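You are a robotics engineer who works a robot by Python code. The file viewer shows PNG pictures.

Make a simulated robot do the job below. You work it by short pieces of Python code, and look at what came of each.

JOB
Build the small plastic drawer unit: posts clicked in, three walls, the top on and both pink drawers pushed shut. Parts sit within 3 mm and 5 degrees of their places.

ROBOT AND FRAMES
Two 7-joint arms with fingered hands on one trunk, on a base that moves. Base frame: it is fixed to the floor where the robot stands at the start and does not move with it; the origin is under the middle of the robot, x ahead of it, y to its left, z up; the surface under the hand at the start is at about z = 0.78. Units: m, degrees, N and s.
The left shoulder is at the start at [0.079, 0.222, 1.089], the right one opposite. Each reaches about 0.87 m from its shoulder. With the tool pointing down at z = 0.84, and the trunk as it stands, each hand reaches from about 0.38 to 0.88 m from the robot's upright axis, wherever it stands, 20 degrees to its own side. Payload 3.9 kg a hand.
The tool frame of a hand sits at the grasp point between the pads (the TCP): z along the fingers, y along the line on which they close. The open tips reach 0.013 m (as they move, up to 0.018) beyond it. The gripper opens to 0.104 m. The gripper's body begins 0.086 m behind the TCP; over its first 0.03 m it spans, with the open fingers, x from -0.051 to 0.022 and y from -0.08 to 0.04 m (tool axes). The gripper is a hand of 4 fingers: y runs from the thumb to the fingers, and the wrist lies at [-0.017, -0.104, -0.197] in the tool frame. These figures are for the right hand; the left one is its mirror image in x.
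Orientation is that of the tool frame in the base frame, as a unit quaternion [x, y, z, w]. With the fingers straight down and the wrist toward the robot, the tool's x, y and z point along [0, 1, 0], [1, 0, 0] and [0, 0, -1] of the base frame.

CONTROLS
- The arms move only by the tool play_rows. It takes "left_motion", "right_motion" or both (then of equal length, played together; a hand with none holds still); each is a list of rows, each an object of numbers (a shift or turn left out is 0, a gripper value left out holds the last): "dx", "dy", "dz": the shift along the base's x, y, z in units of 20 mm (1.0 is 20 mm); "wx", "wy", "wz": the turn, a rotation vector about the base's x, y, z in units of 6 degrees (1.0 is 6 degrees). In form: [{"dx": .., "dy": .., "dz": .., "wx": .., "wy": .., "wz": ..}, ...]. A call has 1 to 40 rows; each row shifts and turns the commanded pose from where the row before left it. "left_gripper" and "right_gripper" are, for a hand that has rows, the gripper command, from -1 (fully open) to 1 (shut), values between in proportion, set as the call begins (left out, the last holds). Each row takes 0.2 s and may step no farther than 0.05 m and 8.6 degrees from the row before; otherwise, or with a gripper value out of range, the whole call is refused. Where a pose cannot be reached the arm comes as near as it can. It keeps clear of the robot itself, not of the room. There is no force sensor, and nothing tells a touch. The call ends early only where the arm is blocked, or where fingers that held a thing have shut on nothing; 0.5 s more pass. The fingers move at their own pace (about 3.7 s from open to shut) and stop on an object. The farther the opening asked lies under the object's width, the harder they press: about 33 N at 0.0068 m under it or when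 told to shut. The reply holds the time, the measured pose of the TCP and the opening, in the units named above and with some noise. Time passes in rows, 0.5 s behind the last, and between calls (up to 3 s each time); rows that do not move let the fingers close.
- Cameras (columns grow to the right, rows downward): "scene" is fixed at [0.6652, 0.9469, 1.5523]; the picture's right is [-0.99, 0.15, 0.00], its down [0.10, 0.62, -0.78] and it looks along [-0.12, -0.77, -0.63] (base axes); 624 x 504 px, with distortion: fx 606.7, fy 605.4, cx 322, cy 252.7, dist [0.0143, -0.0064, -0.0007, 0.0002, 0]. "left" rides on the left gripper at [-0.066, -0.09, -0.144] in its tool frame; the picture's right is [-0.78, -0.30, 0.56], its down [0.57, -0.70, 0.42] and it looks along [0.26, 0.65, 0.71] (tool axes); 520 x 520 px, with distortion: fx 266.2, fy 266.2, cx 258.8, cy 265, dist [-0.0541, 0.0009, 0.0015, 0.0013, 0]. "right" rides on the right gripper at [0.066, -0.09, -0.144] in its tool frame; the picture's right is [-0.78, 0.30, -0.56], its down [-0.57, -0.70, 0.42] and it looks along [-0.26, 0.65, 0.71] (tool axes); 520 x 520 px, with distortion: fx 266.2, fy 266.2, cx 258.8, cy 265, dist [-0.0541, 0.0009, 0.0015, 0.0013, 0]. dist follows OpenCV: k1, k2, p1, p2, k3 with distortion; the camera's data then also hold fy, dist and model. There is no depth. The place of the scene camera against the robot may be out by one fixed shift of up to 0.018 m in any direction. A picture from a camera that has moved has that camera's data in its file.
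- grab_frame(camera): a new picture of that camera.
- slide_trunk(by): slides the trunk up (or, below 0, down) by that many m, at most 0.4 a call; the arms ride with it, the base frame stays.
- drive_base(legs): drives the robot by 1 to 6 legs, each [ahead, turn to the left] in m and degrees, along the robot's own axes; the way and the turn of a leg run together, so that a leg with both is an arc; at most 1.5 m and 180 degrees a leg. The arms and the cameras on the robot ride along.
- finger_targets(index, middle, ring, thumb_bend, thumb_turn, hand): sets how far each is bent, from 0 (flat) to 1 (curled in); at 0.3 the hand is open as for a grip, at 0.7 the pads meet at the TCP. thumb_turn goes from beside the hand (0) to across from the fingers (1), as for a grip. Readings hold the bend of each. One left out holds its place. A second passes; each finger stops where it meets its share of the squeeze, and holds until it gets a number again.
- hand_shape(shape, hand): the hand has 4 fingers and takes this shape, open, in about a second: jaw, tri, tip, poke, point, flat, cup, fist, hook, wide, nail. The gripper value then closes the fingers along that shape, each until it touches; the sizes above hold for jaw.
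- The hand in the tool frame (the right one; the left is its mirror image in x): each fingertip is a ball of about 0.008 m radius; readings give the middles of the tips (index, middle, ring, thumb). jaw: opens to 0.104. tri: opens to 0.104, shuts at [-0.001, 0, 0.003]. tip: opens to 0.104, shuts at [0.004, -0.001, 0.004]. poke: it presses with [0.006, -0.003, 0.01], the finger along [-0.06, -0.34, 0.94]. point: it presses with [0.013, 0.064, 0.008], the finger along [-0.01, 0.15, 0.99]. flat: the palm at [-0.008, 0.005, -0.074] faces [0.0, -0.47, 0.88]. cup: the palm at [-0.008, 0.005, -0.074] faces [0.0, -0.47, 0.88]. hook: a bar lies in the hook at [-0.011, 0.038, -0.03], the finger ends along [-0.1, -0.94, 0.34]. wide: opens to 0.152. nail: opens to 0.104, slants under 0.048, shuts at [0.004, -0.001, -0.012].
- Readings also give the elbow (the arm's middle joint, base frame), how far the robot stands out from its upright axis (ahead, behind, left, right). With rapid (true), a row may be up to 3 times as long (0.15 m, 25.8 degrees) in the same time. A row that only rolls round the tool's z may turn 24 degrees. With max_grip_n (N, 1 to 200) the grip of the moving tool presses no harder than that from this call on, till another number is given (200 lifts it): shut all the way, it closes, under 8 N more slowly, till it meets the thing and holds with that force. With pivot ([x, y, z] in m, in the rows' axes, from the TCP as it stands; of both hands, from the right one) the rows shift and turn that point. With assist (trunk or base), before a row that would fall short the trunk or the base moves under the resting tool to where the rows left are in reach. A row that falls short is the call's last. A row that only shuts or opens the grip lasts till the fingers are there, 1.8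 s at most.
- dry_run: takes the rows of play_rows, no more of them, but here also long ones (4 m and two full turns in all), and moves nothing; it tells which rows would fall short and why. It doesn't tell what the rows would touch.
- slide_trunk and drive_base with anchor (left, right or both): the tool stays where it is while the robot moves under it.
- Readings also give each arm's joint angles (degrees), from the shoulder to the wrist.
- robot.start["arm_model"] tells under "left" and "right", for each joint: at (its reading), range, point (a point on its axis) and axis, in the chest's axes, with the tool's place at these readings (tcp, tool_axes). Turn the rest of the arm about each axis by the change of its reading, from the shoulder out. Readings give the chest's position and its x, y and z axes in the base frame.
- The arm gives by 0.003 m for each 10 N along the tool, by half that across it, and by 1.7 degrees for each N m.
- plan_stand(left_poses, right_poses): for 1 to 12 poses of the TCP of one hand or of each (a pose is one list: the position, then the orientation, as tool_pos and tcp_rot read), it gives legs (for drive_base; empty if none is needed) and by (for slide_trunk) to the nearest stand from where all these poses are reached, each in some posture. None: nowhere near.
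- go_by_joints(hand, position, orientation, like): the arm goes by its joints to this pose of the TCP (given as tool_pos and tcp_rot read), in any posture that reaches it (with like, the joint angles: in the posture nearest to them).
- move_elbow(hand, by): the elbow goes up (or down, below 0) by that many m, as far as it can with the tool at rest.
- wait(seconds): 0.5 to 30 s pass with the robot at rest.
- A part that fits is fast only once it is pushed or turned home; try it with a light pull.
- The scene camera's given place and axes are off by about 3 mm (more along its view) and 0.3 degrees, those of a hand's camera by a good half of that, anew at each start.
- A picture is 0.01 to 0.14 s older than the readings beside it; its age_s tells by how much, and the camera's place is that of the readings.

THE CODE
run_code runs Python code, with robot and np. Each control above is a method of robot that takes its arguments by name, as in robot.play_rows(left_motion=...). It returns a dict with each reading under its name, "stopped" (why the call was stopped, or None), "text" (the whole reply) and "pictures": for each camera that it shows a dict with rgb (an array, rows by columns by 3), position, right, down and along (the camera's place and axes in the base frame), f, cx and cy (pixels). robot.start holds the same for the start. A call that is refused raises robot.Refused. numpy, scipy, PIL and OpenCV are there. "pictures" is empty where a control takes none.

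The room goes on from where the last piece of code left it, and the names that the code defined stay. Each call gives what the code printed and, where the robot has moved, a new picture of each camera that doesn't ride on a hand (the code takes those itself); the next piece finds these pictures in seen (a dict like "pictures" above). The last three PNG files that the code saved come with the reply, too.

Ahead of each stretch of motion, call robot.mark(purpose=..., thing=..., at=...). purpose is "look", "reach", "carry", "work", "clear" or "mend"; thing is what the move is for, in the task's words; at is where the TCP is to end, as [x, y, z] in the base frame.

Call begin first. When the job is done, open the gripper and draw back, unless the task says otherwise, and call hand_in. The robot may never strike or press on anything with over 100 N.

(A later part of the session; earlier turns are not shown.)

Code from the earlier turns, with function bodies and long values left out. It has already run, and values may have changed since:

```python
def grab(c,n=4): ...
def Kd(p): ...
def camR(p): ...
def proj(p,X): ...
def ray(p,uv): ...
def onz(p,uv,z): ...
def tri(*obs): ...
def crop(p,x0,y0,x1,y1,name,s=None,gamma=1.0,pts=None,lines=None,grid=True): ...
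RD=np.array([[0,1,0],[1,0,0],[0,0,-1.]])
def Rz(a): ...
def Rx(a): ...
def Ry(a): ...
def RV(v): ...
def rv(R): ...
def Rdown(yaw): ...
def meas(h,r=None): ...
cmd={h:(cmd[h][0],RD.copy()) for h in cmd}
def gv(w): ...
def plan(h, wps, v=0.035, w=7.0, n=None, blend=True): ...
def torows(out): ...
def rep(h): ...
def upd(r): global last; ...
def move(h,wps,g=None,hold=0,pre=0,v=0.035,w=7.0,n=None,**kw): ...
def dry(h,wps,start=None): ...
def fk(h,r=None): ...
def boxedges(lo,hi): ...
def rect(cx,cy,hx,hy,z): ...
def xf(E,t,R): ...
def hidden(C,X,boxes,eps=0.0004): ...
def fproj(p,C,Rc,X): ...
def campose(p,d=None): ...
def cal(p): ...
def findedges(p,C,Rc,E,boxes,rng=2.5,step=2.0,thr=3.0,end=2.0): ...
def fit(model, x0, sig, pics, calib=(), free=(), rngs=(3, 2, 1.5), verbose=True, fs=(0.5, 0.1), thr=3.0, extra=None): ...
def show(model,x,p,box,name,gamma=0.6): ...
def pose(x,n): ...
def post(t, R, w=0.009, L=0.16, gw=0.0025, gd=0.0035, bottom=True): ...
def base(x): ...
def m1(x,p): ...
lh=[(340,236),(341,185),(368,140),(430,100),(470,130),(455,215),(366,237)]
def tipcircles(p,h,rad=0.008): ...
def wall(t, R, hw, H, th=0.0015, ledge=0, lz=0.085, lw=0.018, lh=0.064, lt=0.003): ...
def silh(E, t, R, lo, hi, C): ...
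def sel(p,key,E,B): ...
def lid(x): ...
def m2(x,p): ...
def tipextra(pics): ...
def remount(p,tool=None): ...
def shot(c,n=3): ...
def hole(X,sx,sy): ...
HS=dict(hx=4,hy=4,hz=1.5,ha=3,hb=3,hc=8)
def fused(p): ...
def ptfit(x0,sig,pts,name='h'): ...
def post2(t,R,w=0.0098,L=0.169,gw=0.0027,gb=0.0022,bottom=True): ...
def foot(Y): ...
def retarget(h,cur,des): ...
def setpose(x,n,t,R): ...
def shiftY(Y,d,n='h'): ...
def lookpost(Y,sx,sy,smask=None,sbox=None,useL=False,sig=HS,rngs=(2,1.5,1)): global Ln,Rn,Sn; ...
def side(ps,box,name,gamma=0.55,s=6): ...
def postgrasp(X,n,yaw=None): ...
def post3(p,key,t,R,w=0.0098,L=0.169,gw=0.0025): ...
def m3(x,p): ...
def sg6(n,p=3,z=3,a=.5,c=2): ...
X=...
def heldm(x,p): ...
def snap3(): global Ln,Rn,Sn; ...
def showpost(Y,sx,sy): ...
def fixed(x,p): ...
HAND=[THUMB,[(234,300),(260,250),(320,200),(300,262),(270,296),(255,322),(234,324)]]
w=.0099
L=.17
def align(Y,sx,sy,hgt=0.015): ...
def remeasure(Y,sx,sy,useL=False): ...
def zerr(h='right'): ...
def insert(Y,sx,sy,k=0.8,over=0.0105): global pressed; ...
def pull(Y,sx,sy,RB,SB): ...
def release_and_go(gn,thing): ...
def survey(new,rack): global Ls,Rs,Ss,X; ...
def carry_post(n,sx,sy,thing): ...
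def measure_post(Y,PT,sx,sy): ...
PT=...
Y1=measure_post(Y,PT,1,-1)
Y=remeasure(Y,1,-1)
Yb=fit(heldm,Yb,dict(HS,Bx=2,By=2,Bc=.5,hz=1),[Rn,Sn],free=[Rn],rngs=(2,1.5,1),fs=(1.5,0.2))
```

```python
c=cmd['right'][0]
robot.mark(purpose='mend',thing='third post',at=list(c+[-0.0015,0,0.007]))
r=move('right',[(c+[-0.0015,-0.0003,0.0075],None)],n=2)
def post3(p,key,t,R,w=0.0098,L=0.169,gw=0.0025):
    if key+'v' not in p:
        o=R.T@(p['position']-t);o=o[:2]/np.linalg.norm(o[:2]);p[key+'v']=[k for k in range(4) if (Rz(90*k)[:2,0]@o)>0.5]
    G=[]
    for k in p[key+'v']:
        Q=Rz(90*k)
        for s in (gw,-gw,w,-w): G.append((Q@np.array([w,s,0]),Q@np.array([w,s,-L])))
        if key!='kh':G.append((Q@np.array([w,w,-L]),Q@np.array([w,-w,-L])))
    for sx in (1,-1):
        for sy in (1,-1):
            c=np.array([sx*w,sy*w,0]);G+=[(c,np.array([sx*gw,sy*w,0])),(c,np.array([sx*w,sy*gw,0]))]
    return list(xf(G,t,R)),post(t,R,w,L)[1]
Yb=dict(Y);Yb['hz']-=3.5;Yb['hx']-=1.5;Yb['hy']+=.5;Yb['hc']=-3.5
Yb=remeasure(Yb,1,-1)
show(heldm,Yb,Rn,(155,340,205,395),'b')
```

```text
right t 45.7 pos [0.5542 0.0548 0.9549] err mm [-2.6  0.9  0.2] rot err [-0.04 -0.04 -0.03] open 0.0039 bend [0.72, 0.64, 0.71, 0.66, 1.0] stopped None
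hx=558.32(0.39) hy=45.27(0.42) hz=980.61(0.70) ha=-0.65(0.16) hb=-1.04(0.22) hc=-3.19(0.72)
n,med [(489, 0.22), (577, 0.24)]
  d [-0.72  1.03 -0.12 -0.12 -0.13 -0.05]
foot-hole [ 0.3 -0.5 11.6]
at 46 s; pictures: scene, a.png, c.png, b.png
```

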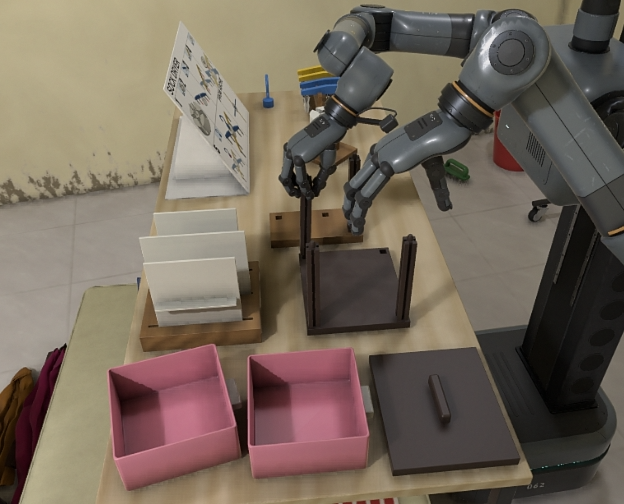

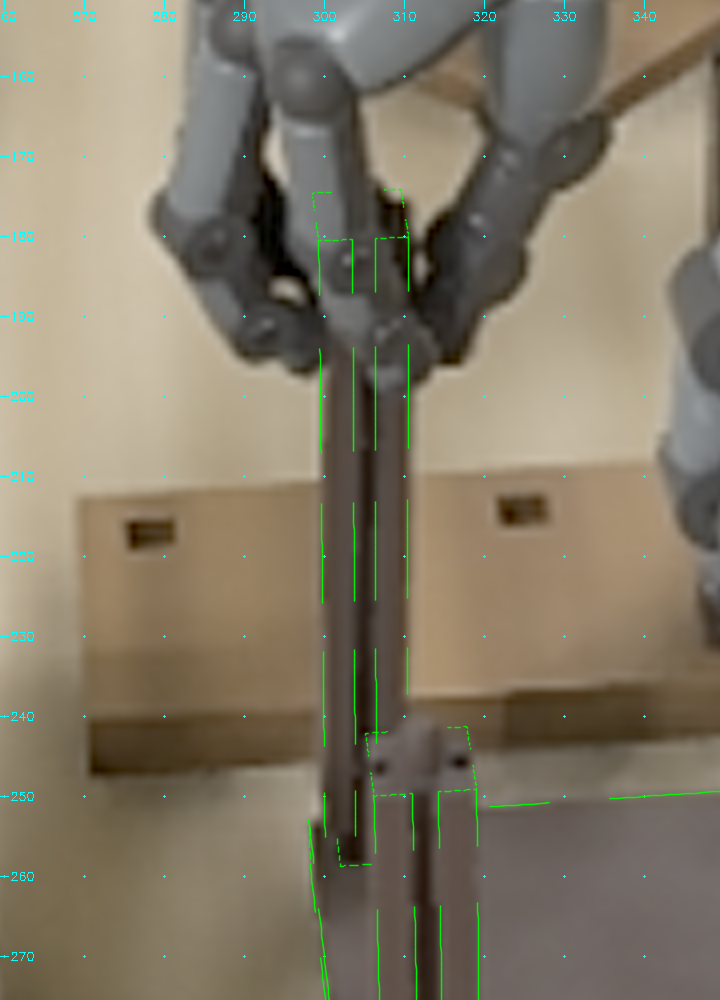

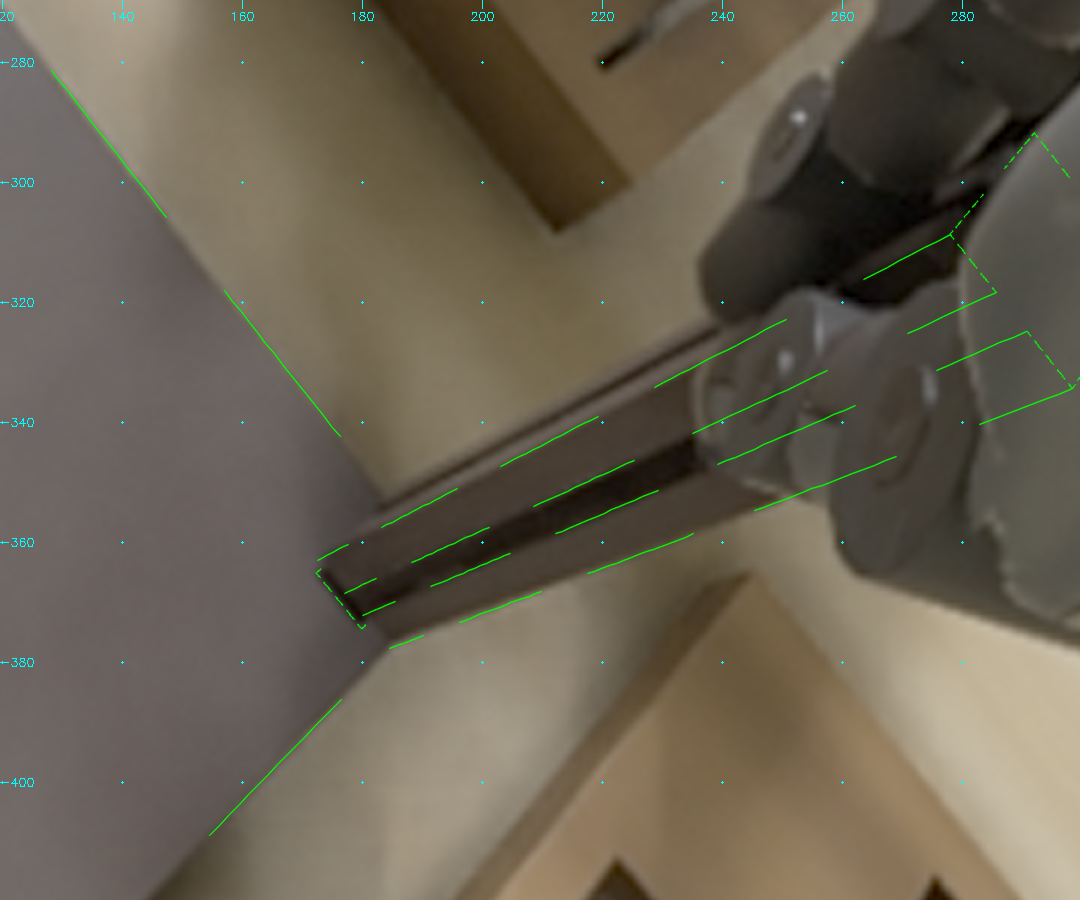

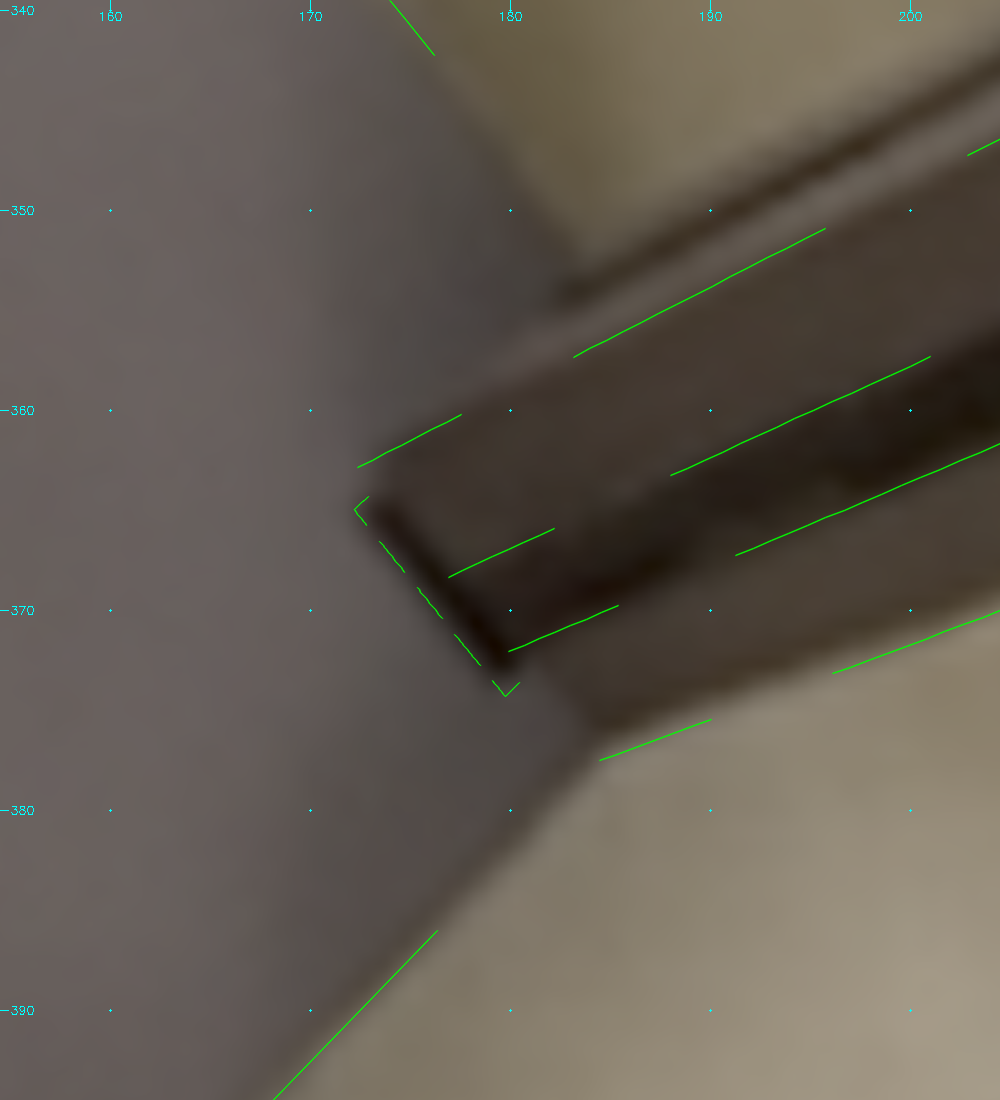

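```python
def insert(Y,sx,sy,over=0.0105,off=(0,0),k=0.8):
    global pressed
    e=hole(Y,sx,sy)-foot(Y);z0=zerr()
    Rd=RV([Y['ha']*(1-k),Y['hb']*(1-k),0])@Rz(Y['hc']+0.5*(Y['Bc']-Y['hc']))
    des=(hole(Y,sx,sy)+[off[0],off[1],-e[2]]+Rd@[0,0,0.17],Rd)
    c,R=retarget('right',pose(Y,'h'),des)
    robot.mark(purpose='work',thing='post',at=list(c+[0,0,e[2]]))
    r=move('right',[(c+[0,0,min(0,e[2]+0.012)],R),(c+[0,0,e[2]+0.005],None)],v=0.003)
    print(r['right_fingertips'],'load mm',zerr()-z0)
    A=shot('right');SA=shot('scene')
    if zerr()-z0<1.8:
        r=move('right',[(c+[0,0,e[2]-over],None)],v=0.005);print(r['right_fingertips'],'load mm',zerr()-z0)
    B=shot('right');SB=shot('scene');pressed=(c+[0,0,e[2]-over],(zerr()-z0)/1000)
    u,v=proj(cal(SA),hole(Y,sx,sy))[0].astype(int)
    side([A,B],(140,290,300,390),'a',s=7);side([SA,SB],(u-20,v-95,u+25,v+15),'b',s=10)
    return B,SB
RB,SB=insert(Yb,1,-1,off=(-0.0005,0))
```

```text
right t 46.7 pos [0.5556 0.0552 0.9491] err mm [-2.5  2.1  0.8] rot err [ 0.08 -0.2  -0.04] open 0.004 bend [0.72, 0.64, 0.71, 0.66, 1.0] stopped None
[[0.008, -0.0001, 0.0031], [-0.0106, 0.0161, 0.0043], [-0.0294, 0.0026, 0.0003], [-0.0007, -0.0122, 0.0018]] load mm 1.0138526723052488
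right t 48.2 pos [0.5565 0.0548 0.9429] err mm [-1.6  1.7 10.1] rot err [ 0.48 -0.63 -0.03] open 0.0047 bend [0.72, 0.64, 0.71, 0.66, 1.0] stopped None
[[0.007, -0.0001, 0.0025], [-0.0106, 0.0161, 0.0043], [-0.0294, 0.0026, 0.0003], [0.0008, -0.0124, 0.0014]] load mm 9.561640434436192
at 48 s; pictures: scene, a.png, b.png
```

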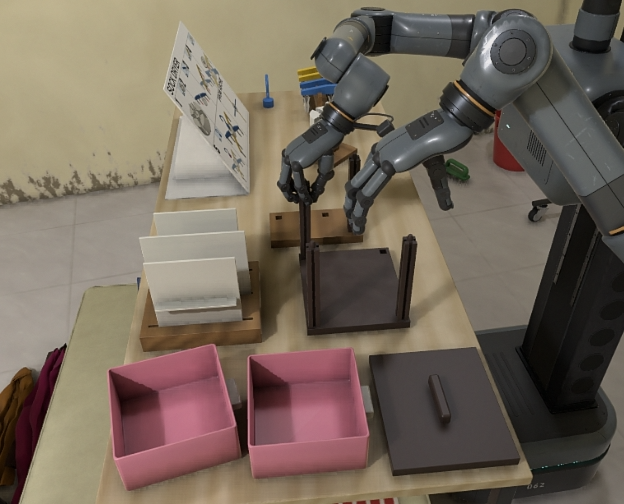

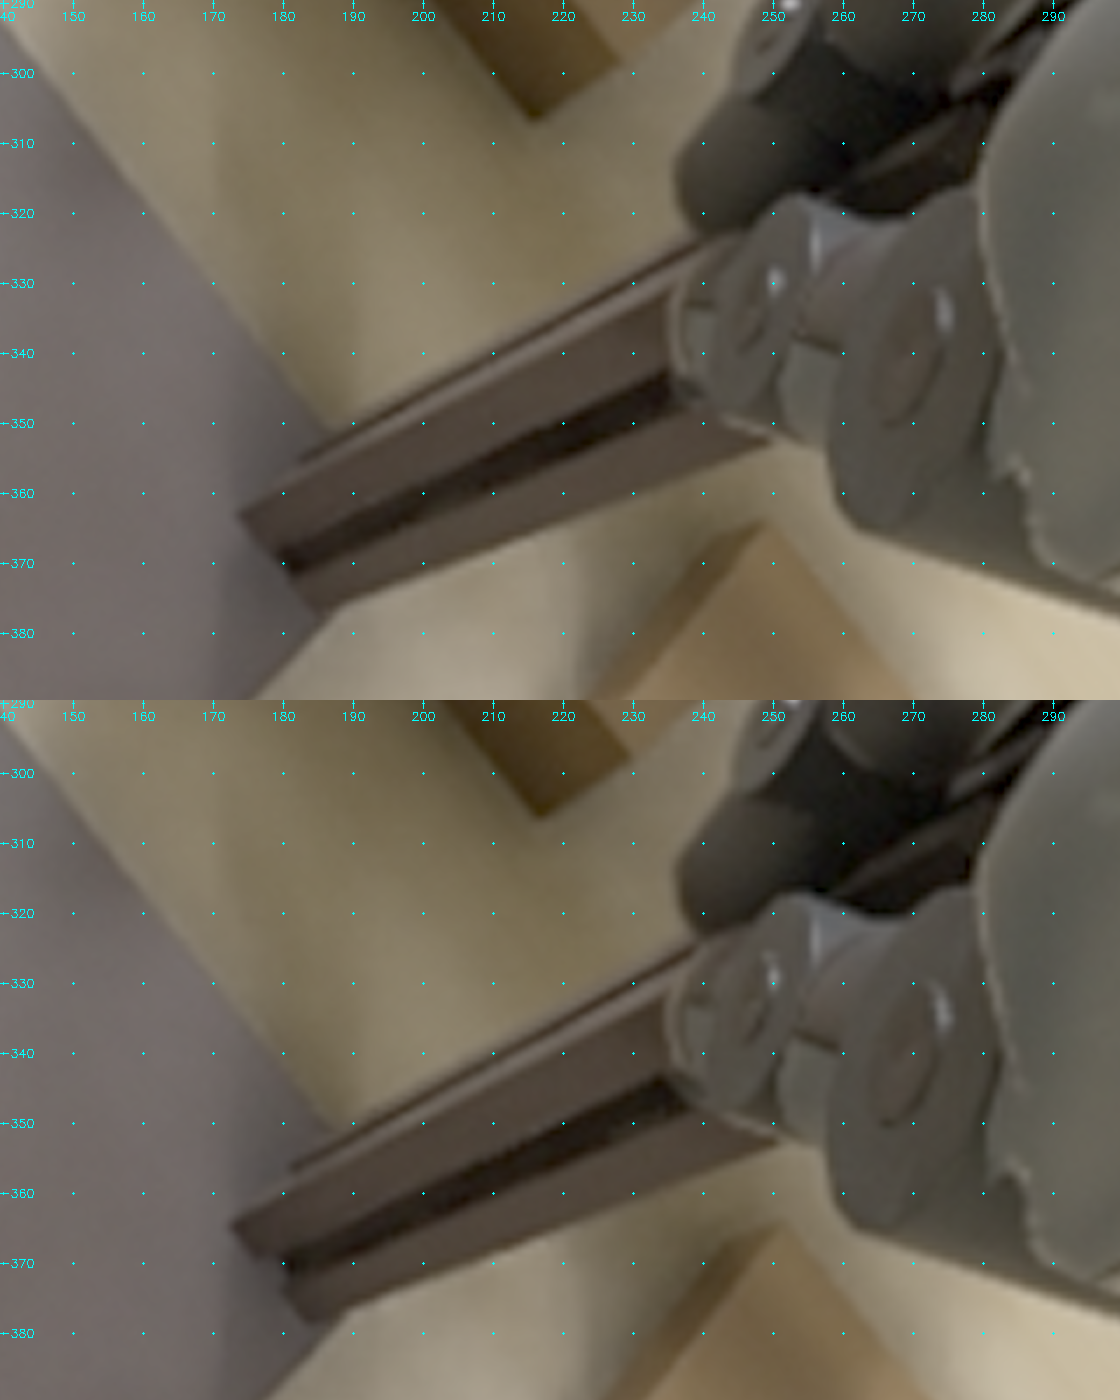

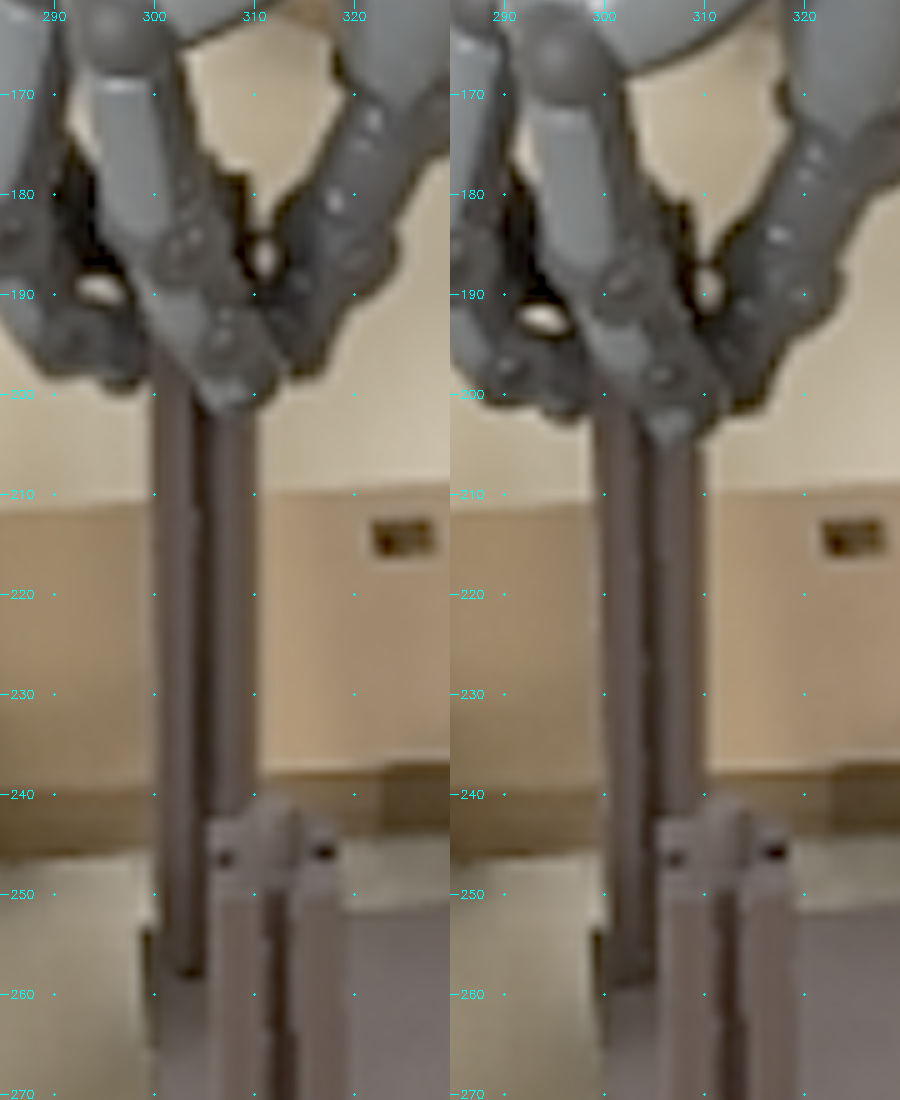

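```python
RA,SA=pull(Y,1,-1,RB,SB)
```

```text
right t 49.3 pos [0.5563 0.0537 0.9469] err mm [-1.8  0.6  0. ] rot err [0.28 0.08 0.12] open 0.0049 bend [0.72, 0.64, 0.71, 0.66, 1.0] stopped None
at 49 s; pictures: scene, a.png, b.png
```

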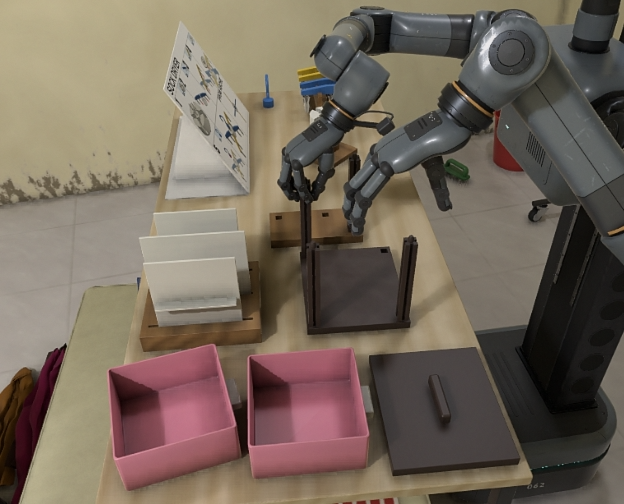

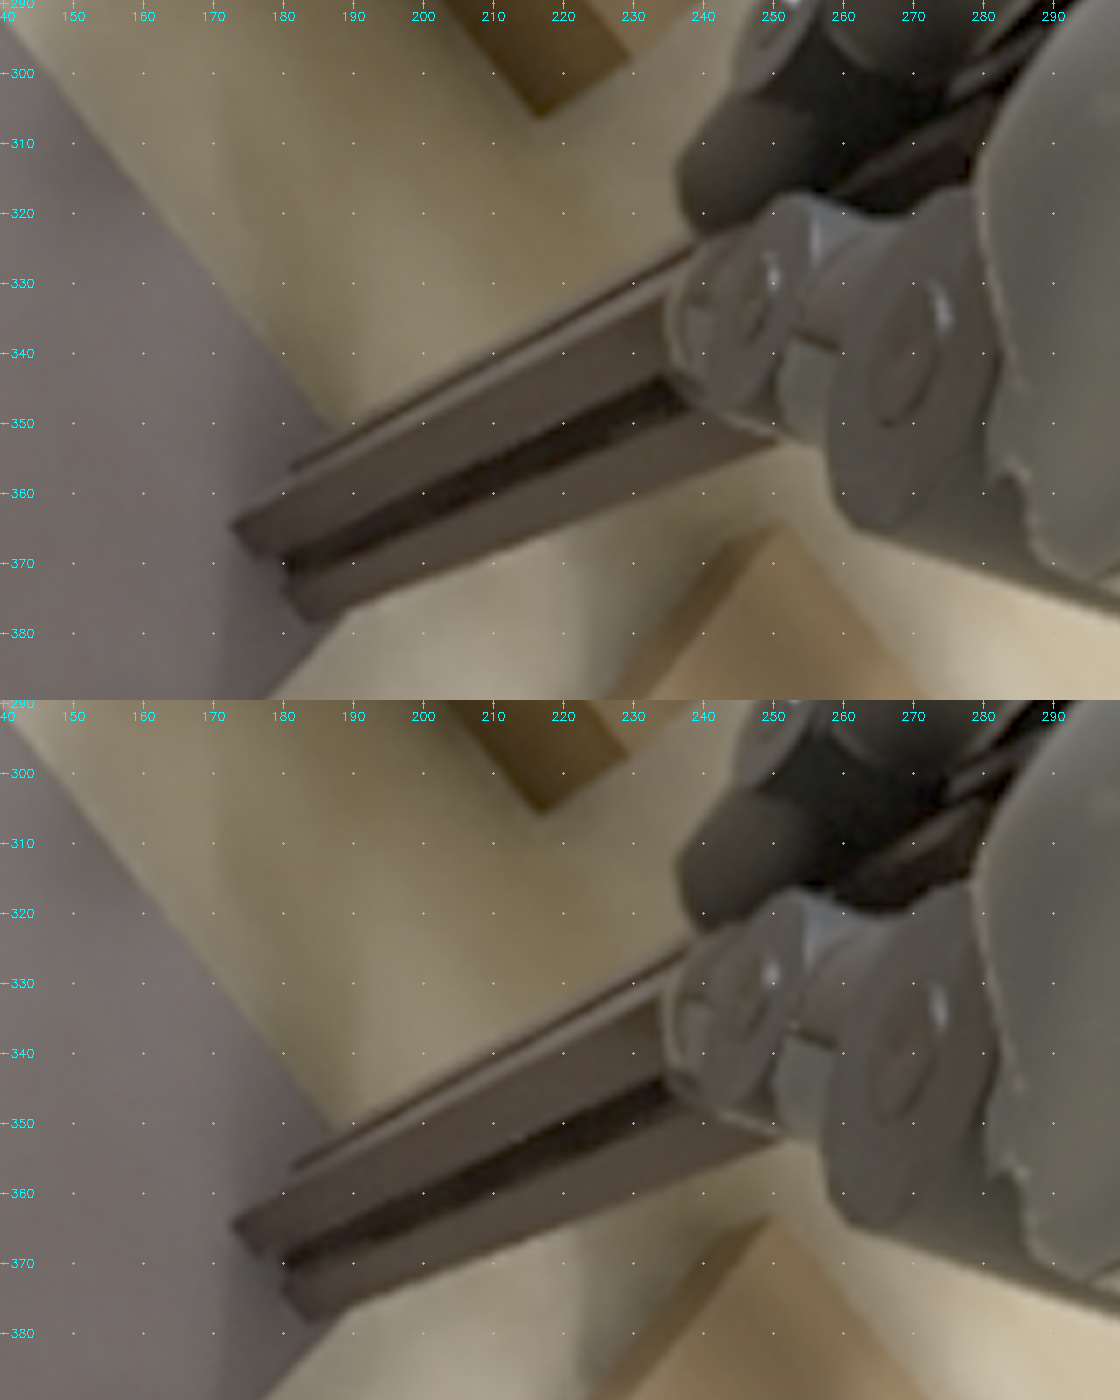

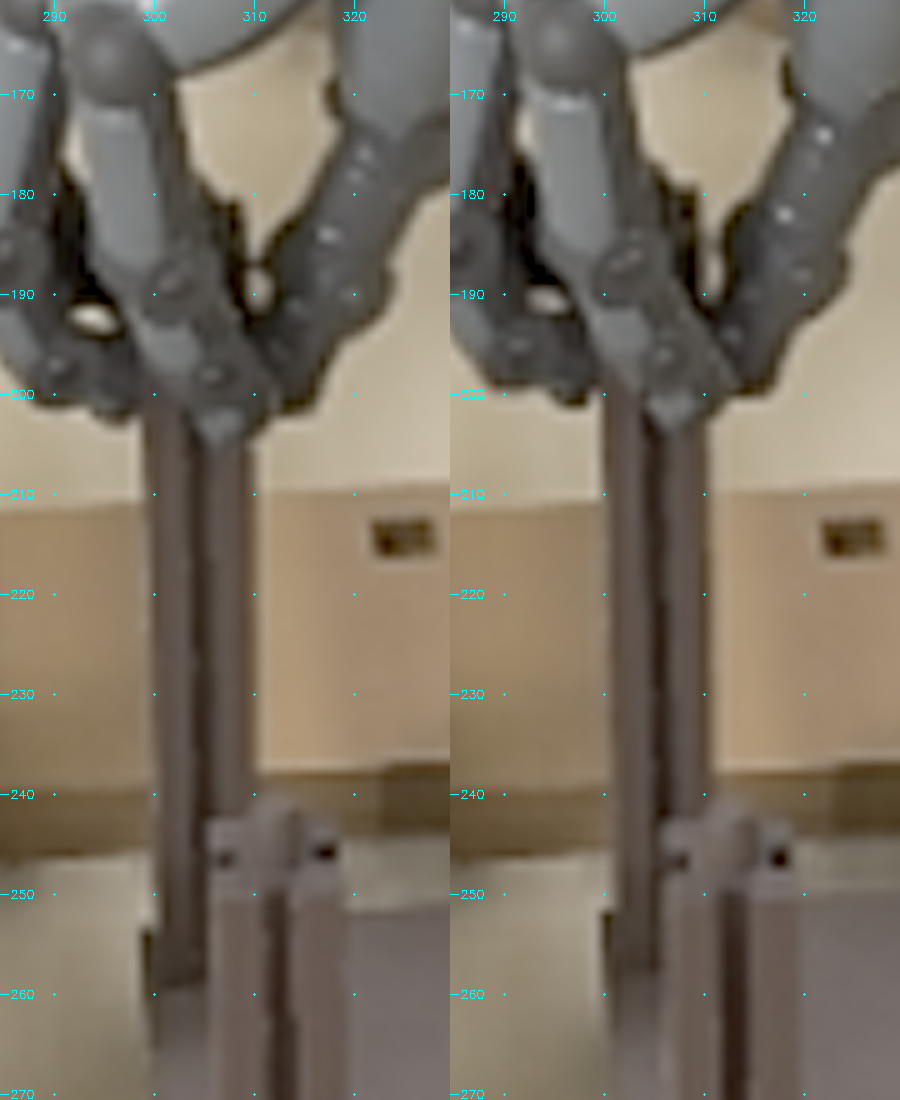

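```python
cmd['right']=(cmd['right'][0]+[-0.0012,0.001,0.0005],cmd['right'][1])
placed=['FL','NL','FR']
g4=postgrasp(X,'4',-3.8)
release_and_go(g4,'fourth post')
print(fk('right')[0]-cmd['right'][0])
survey('FR',['p4'])
```

```text
right t 49.8 pos [0.5577 0.0538 0.9441] err mm [ 0.8 -0.3  2.2] rot err [ 0.22 -0.01 -0.04] open 0.005 bend [0.72, 0.64, 0.71, 0.66, 1.0] stopped None
right t 51.5 pos [0.5568 0.0544 0.9418] err mm [-0.1  0.3 -0.1] rot err [ 0.15 -0.1   0.12] open 0.0468 bend [0.53, 0.52, 0.52, 0.53, 1.0] stopped None
right t 54.6 pos [ 0.4488 -0.0227  0.9432] err mm [-1.3  0.7 -1.3] rot err [ 0.02 -0.16 -0.12] open 0.0465 bend [0.53, 0.52, 0.52, 0.53, 1.0] stopped None
[-0.0011  0.0013 -0.0005]
Bx=488.99(0.04) By=141.06(0.04) Bc=-3.18(0.02)
n,med [(595, 0.38), (607, 0.46), (353, 0.36)]
Bx=489.29(0.11) By=140.23(0.14) Bc=-3.55(0.06) p4x=453.52(0.40) p4y=-28.11(0.28) p4z=969.23(0.42) p4a=0.17(0.09) p4b=-0.14(0.13) p4c=-3.60(0.80) FLx=571.67(0.18) FLy=227.18(0.27) FLz=968.84(0.25) FLa=-0.09(0.09) FLb=0.05(0.08) FLc=-4.03(0.53) NLx=418.54(0.19) NLy=236.61(0.33) NLz=967.97(0.76) NLa=-0.22(0.15) NLb=-0.07(0.08) NLc=-4.21(0.53) FRx=559.85(0.29) FRy=43.02(0.32) FRz=968.86(0.32) FRa=0.06(0.09) FRb=-0.01(0.14) FRc=-6.81(1.12)
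n,med [(774, 0.2), (616, 0.18), (336, 0.18)]
  d [ 0.25  0.65  1.67  0.11 -0.09  0.11]
  d [ 0.18 -1.27  1.23  0.04 -0.03 -0.07]
FL [  0.1   0.2 169.7]
NL [  0.1   0.1 168.9]
FR [ -0.3  -1.  169.8]
at 55 s; pictures: scene, a.png, b.png, c.png
```

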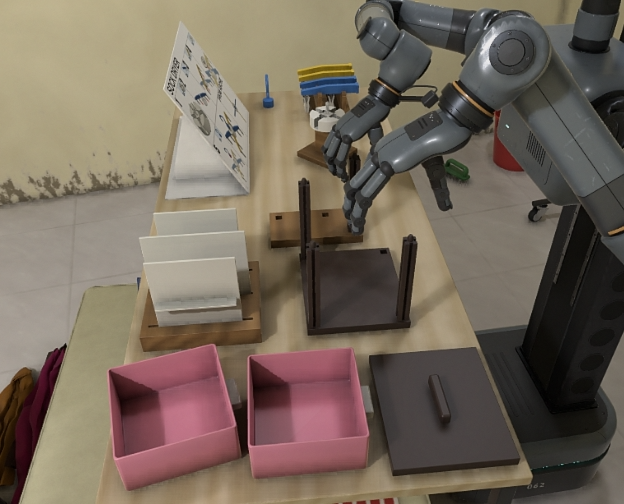

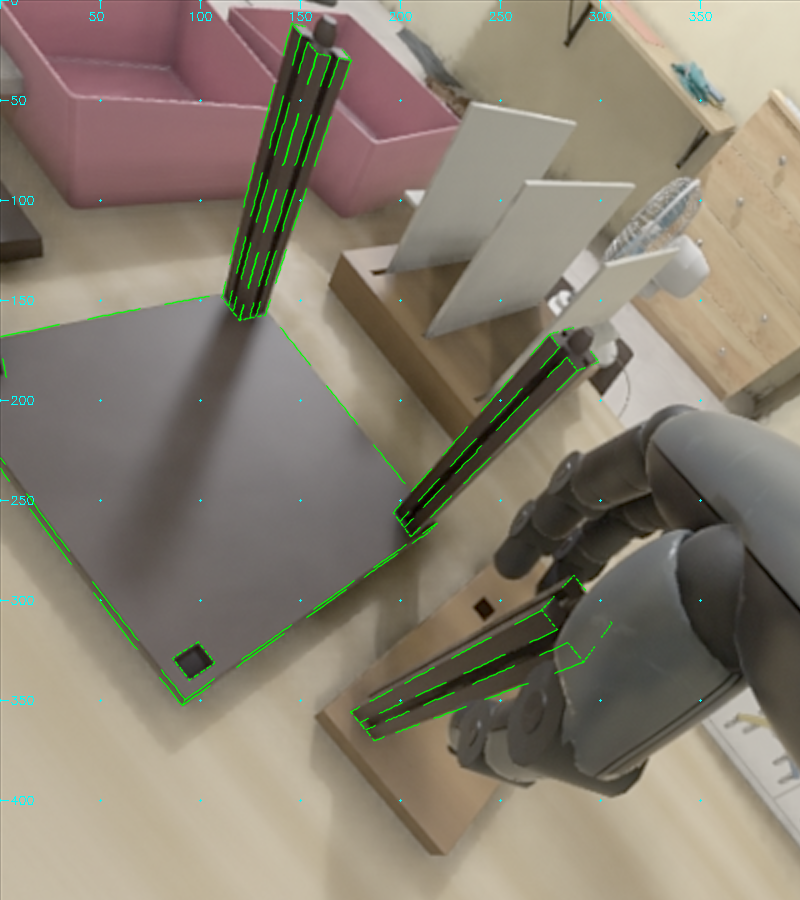

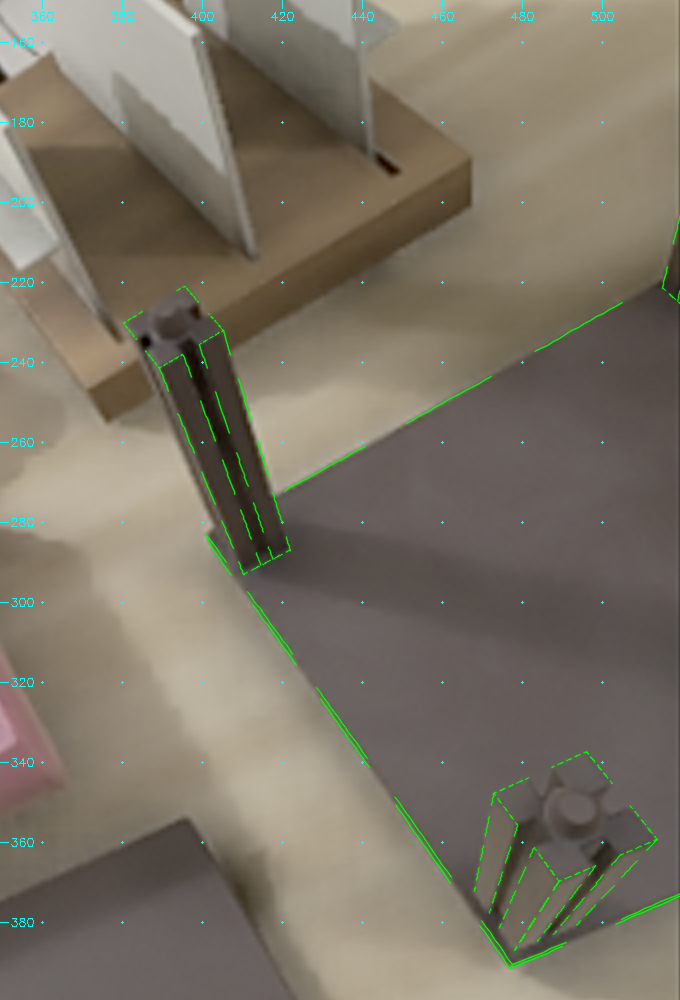

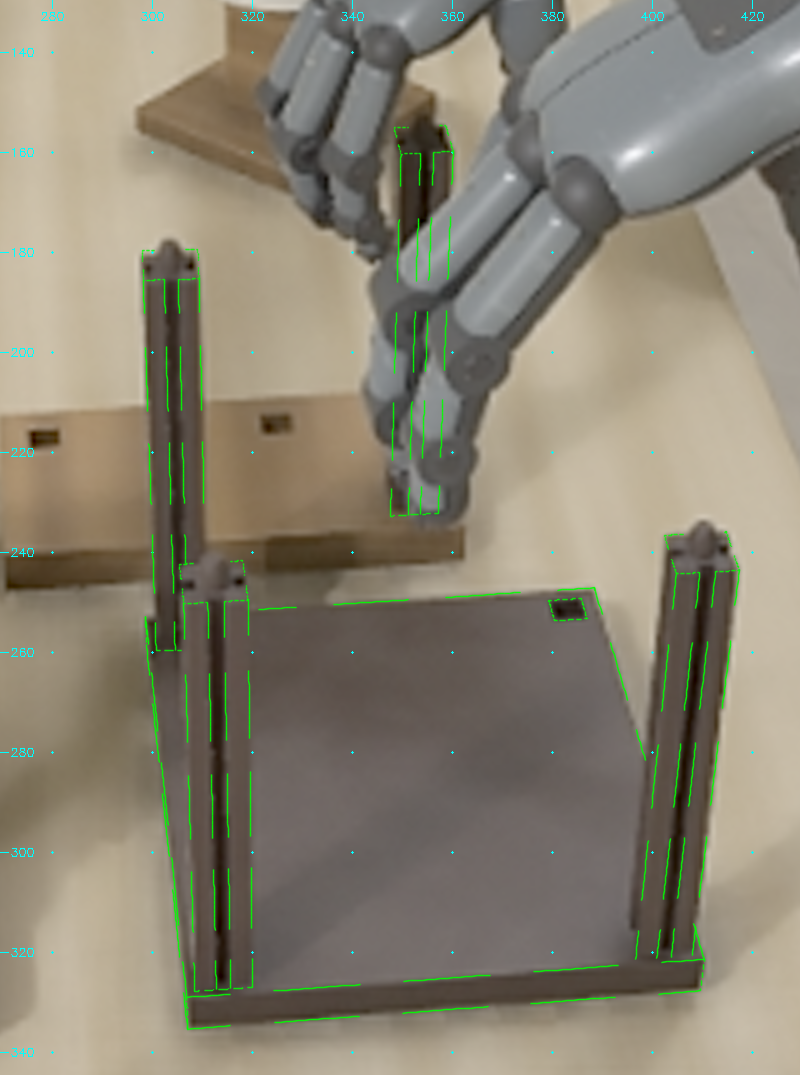

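```python
X['sy']=92.0
def carry_post(n,sx,sy,thing):
    g=cmd['right']
    r=move('right',[],g=1,hold=1)
    print(r['right_fingertips'])
    yaw=rv(g[1]@RD.T)[2]-20.5
    cur=(np.array([X[f'p{n}x']/1000+0.001,X[f'p{n}y']/1000-0.004,0.9695]),RV([0.9,3.3,0])@Rz(yaw))
    des=(hole(X,sx,sy)+[0,0,0.170+0.017],Rz(X['Bc']))
    tg=retarget('right',cur,des)
    robot.mark(purpose='carry',thing=thing,at=list(tg[0]-[0,0,0.017]))
    d=tg[0]-g[0];d[2]=0
    r=move('right',[(g[0]+[0,0,0.024],None),(g[0]+d*0.2+[0,0,0.034],None),(tg[0]-d*0.15+[0,0,0.012],tg[1]),tg],v=[0.012,0.02,0.025,0.012])
    print(r['right_fingertips'])
    Y=dict(X);setpose(Y,'h',*des);return Y
Y=carry_post('4',-1,-1,'fourth post')
snap3();showpost(Y,-1,-1);show(heldm,Y,Rn,(150,340,205,395),'b')
```

```text
right t 56.7 pos [ 0.449  -0.0229  0.9433] err mm [-1.1  0.5 -1.2] rot err [-0.11 -0.34 -0.12] open 0.0072 bend [0.71, 0.64, 0.71, 0.66, 1.0] stopped None
[[0.0067, 0.0062, 0.0031], [-0.0117, 0.0148, 0.0037], [-0.0298, 0.0051, 0.0003], [-0.0015, -0.013, 0.0018]]
right t 59.2 pos [0.4044 0.0602 0.9619] err mm [ 0.4 -1.3  1.1] rot err [-0.03  0.13 -0.02] open 0.007 bend [0.71, 0.64, 0.71, 0.66, 1.0] stopped None
[[0.0067, 0.0062, 0.0031], [-0.0117, 0.0148, 0.0037], [-0.0298, 0.0051, 0.0003], [0.0001, -0.0134, 0.0014]]
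at 59 s; pictures: scene, a.png, c.png, b.png
```

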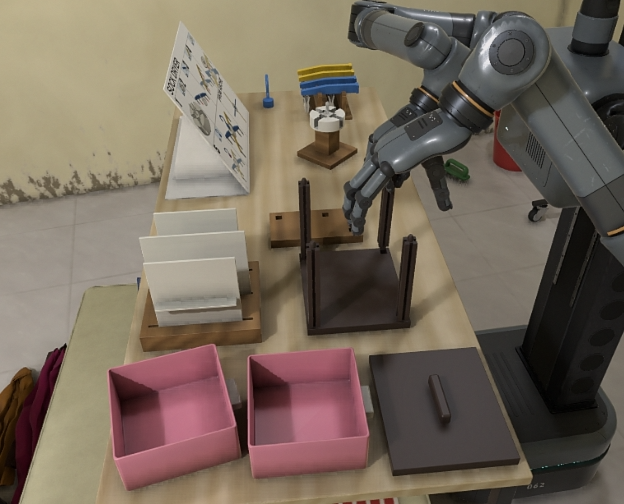

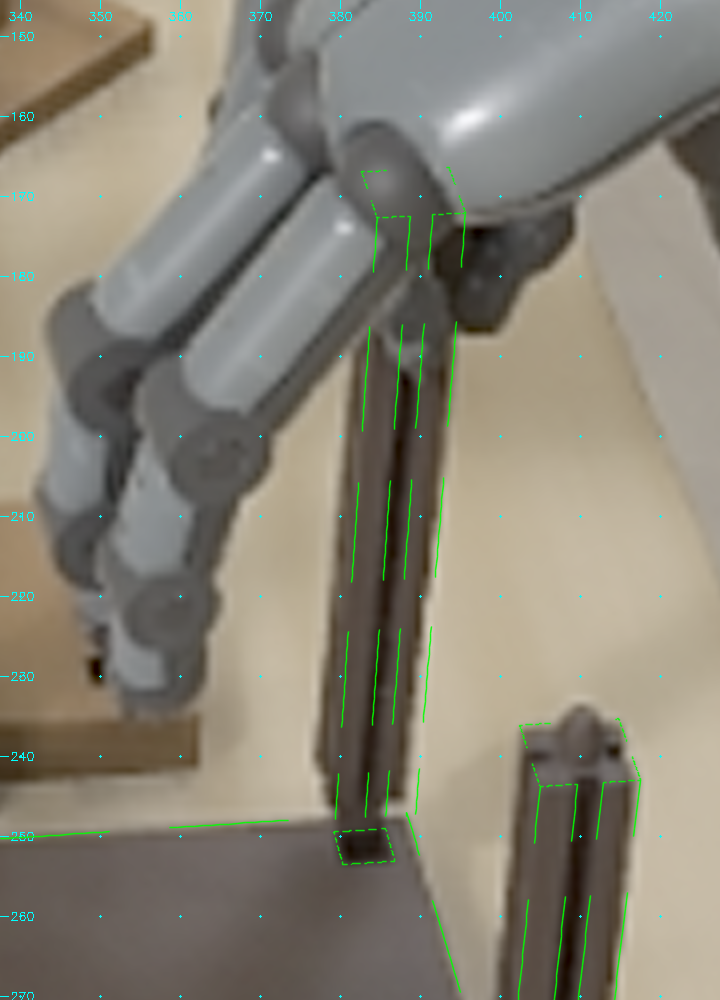

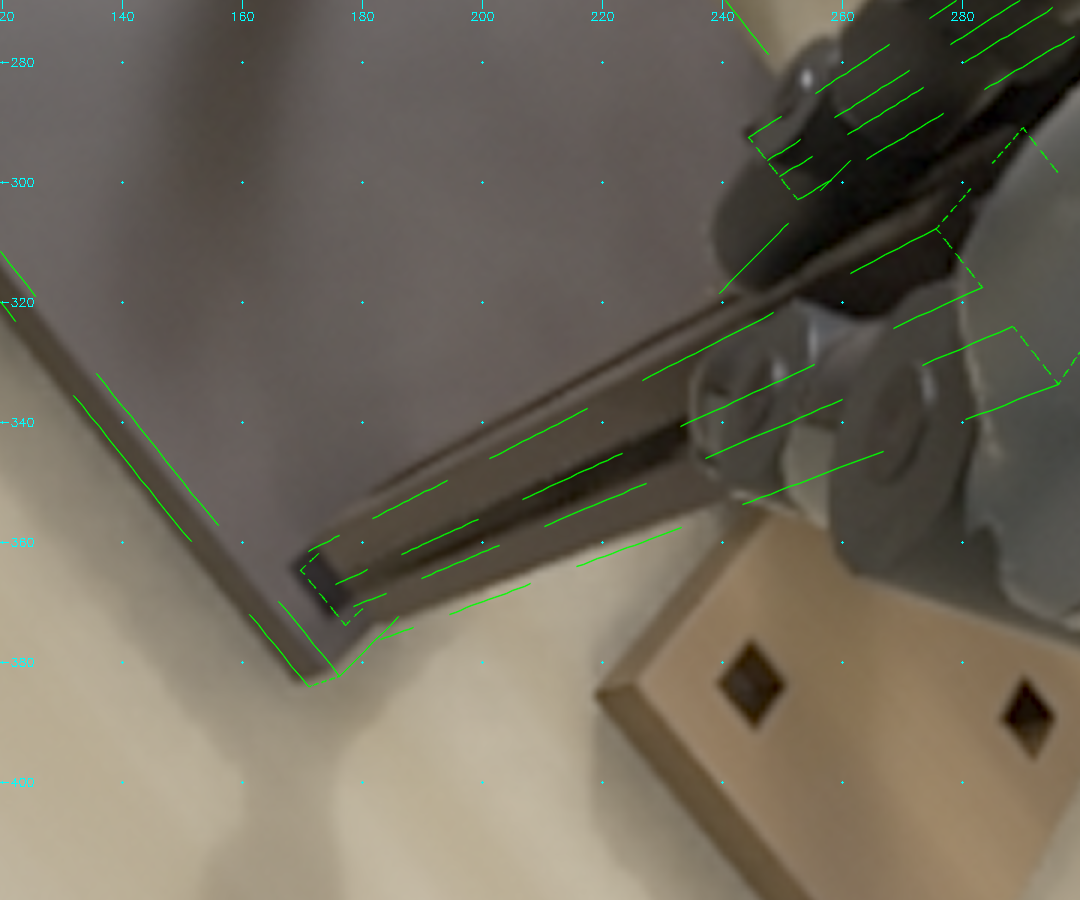

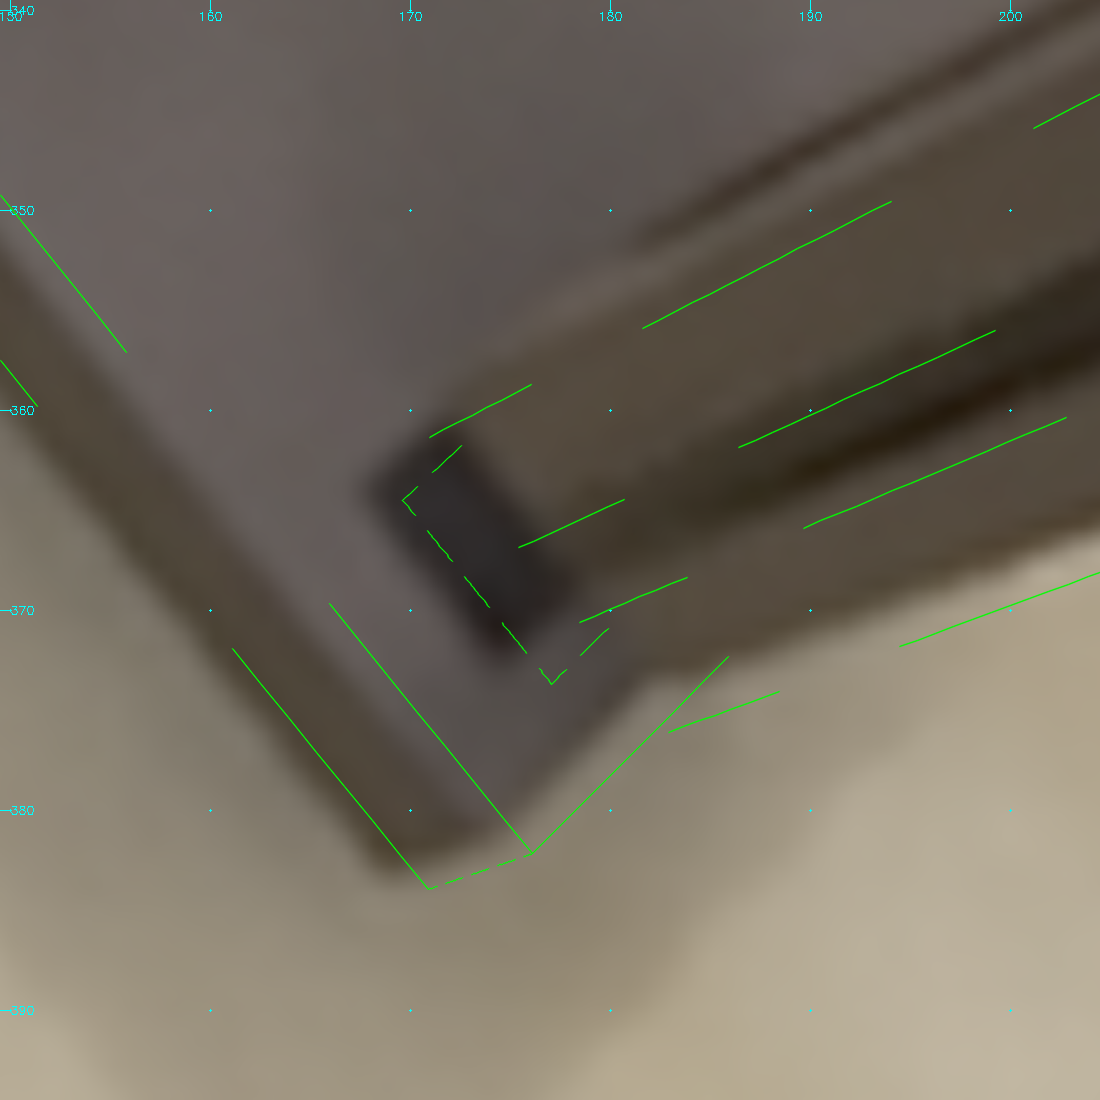

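```python
Rn['mask']=HAND
Sn['mask']=[lh,[(370,150),(410,150),(410,194),(370,194)]]
Sn['mask']=[[(340,236),(341,185),(368,140),(430,100),(470,130),(455,215),(425,200),(400,194),(378,194),(366,237)]]
PT=[(Rn,(-w,-w,-L),(182.5,373.5)),(Rn,(-w,w,-L),(171.5,359)),(Sn,(-w,w,-L),(388,246.6)),(Sn,(-w,w,-.05),(393.5,195)),(Rn,(-w,w,0),(274.5,305.5))]
Y1=measure_post(Y,PT,-1,-1);show(heldm,Y1,Rn,(150,340,205,395),'b')
```

```text
{'hx': np.float64(406.44), 'hy': np.float64(54.29), 'hz': np.float64(986.97), 'ha': np.float64(0.06), 'hb': np.float64(-0.74), 'hc': np.float64(-5.69)} [ 0.4  0.4  0.  -0.4  0.7  1.   0.2  0.9  0.1  0. ]

n,med [(660, 0.21)]
  d [ 2.02  0.55  0.5   0.01 -0.08  0.15]
{'hx': np.float64(407.63), 'hy': np.float64(52.64), 'hz': np.float64(987.83), 'ha': np.float64(-0.06), 'hb': np.float64(-0.72), 'hc': np.float64(-4.54)} [ 0.3  0.3 -0.4 -0.2 -0.   0.1 -0.5 -0.  -0.1  0.1]
hx=406.20(0.43) hy=52.98(0.32) hz=988.00(0.67) ha=-0.45(0.12) hb=-1.17(0.20) hc=-2.72(0.88)
n,med [(716, 0.18), (684, 0.21)]
  d [ 2.66  0.84  0.38 -0.04  0.    0.22]
[ 0.0026 -0.0015  0.0189]
at 59 s; pictures: a.png, c.png, b.png
```

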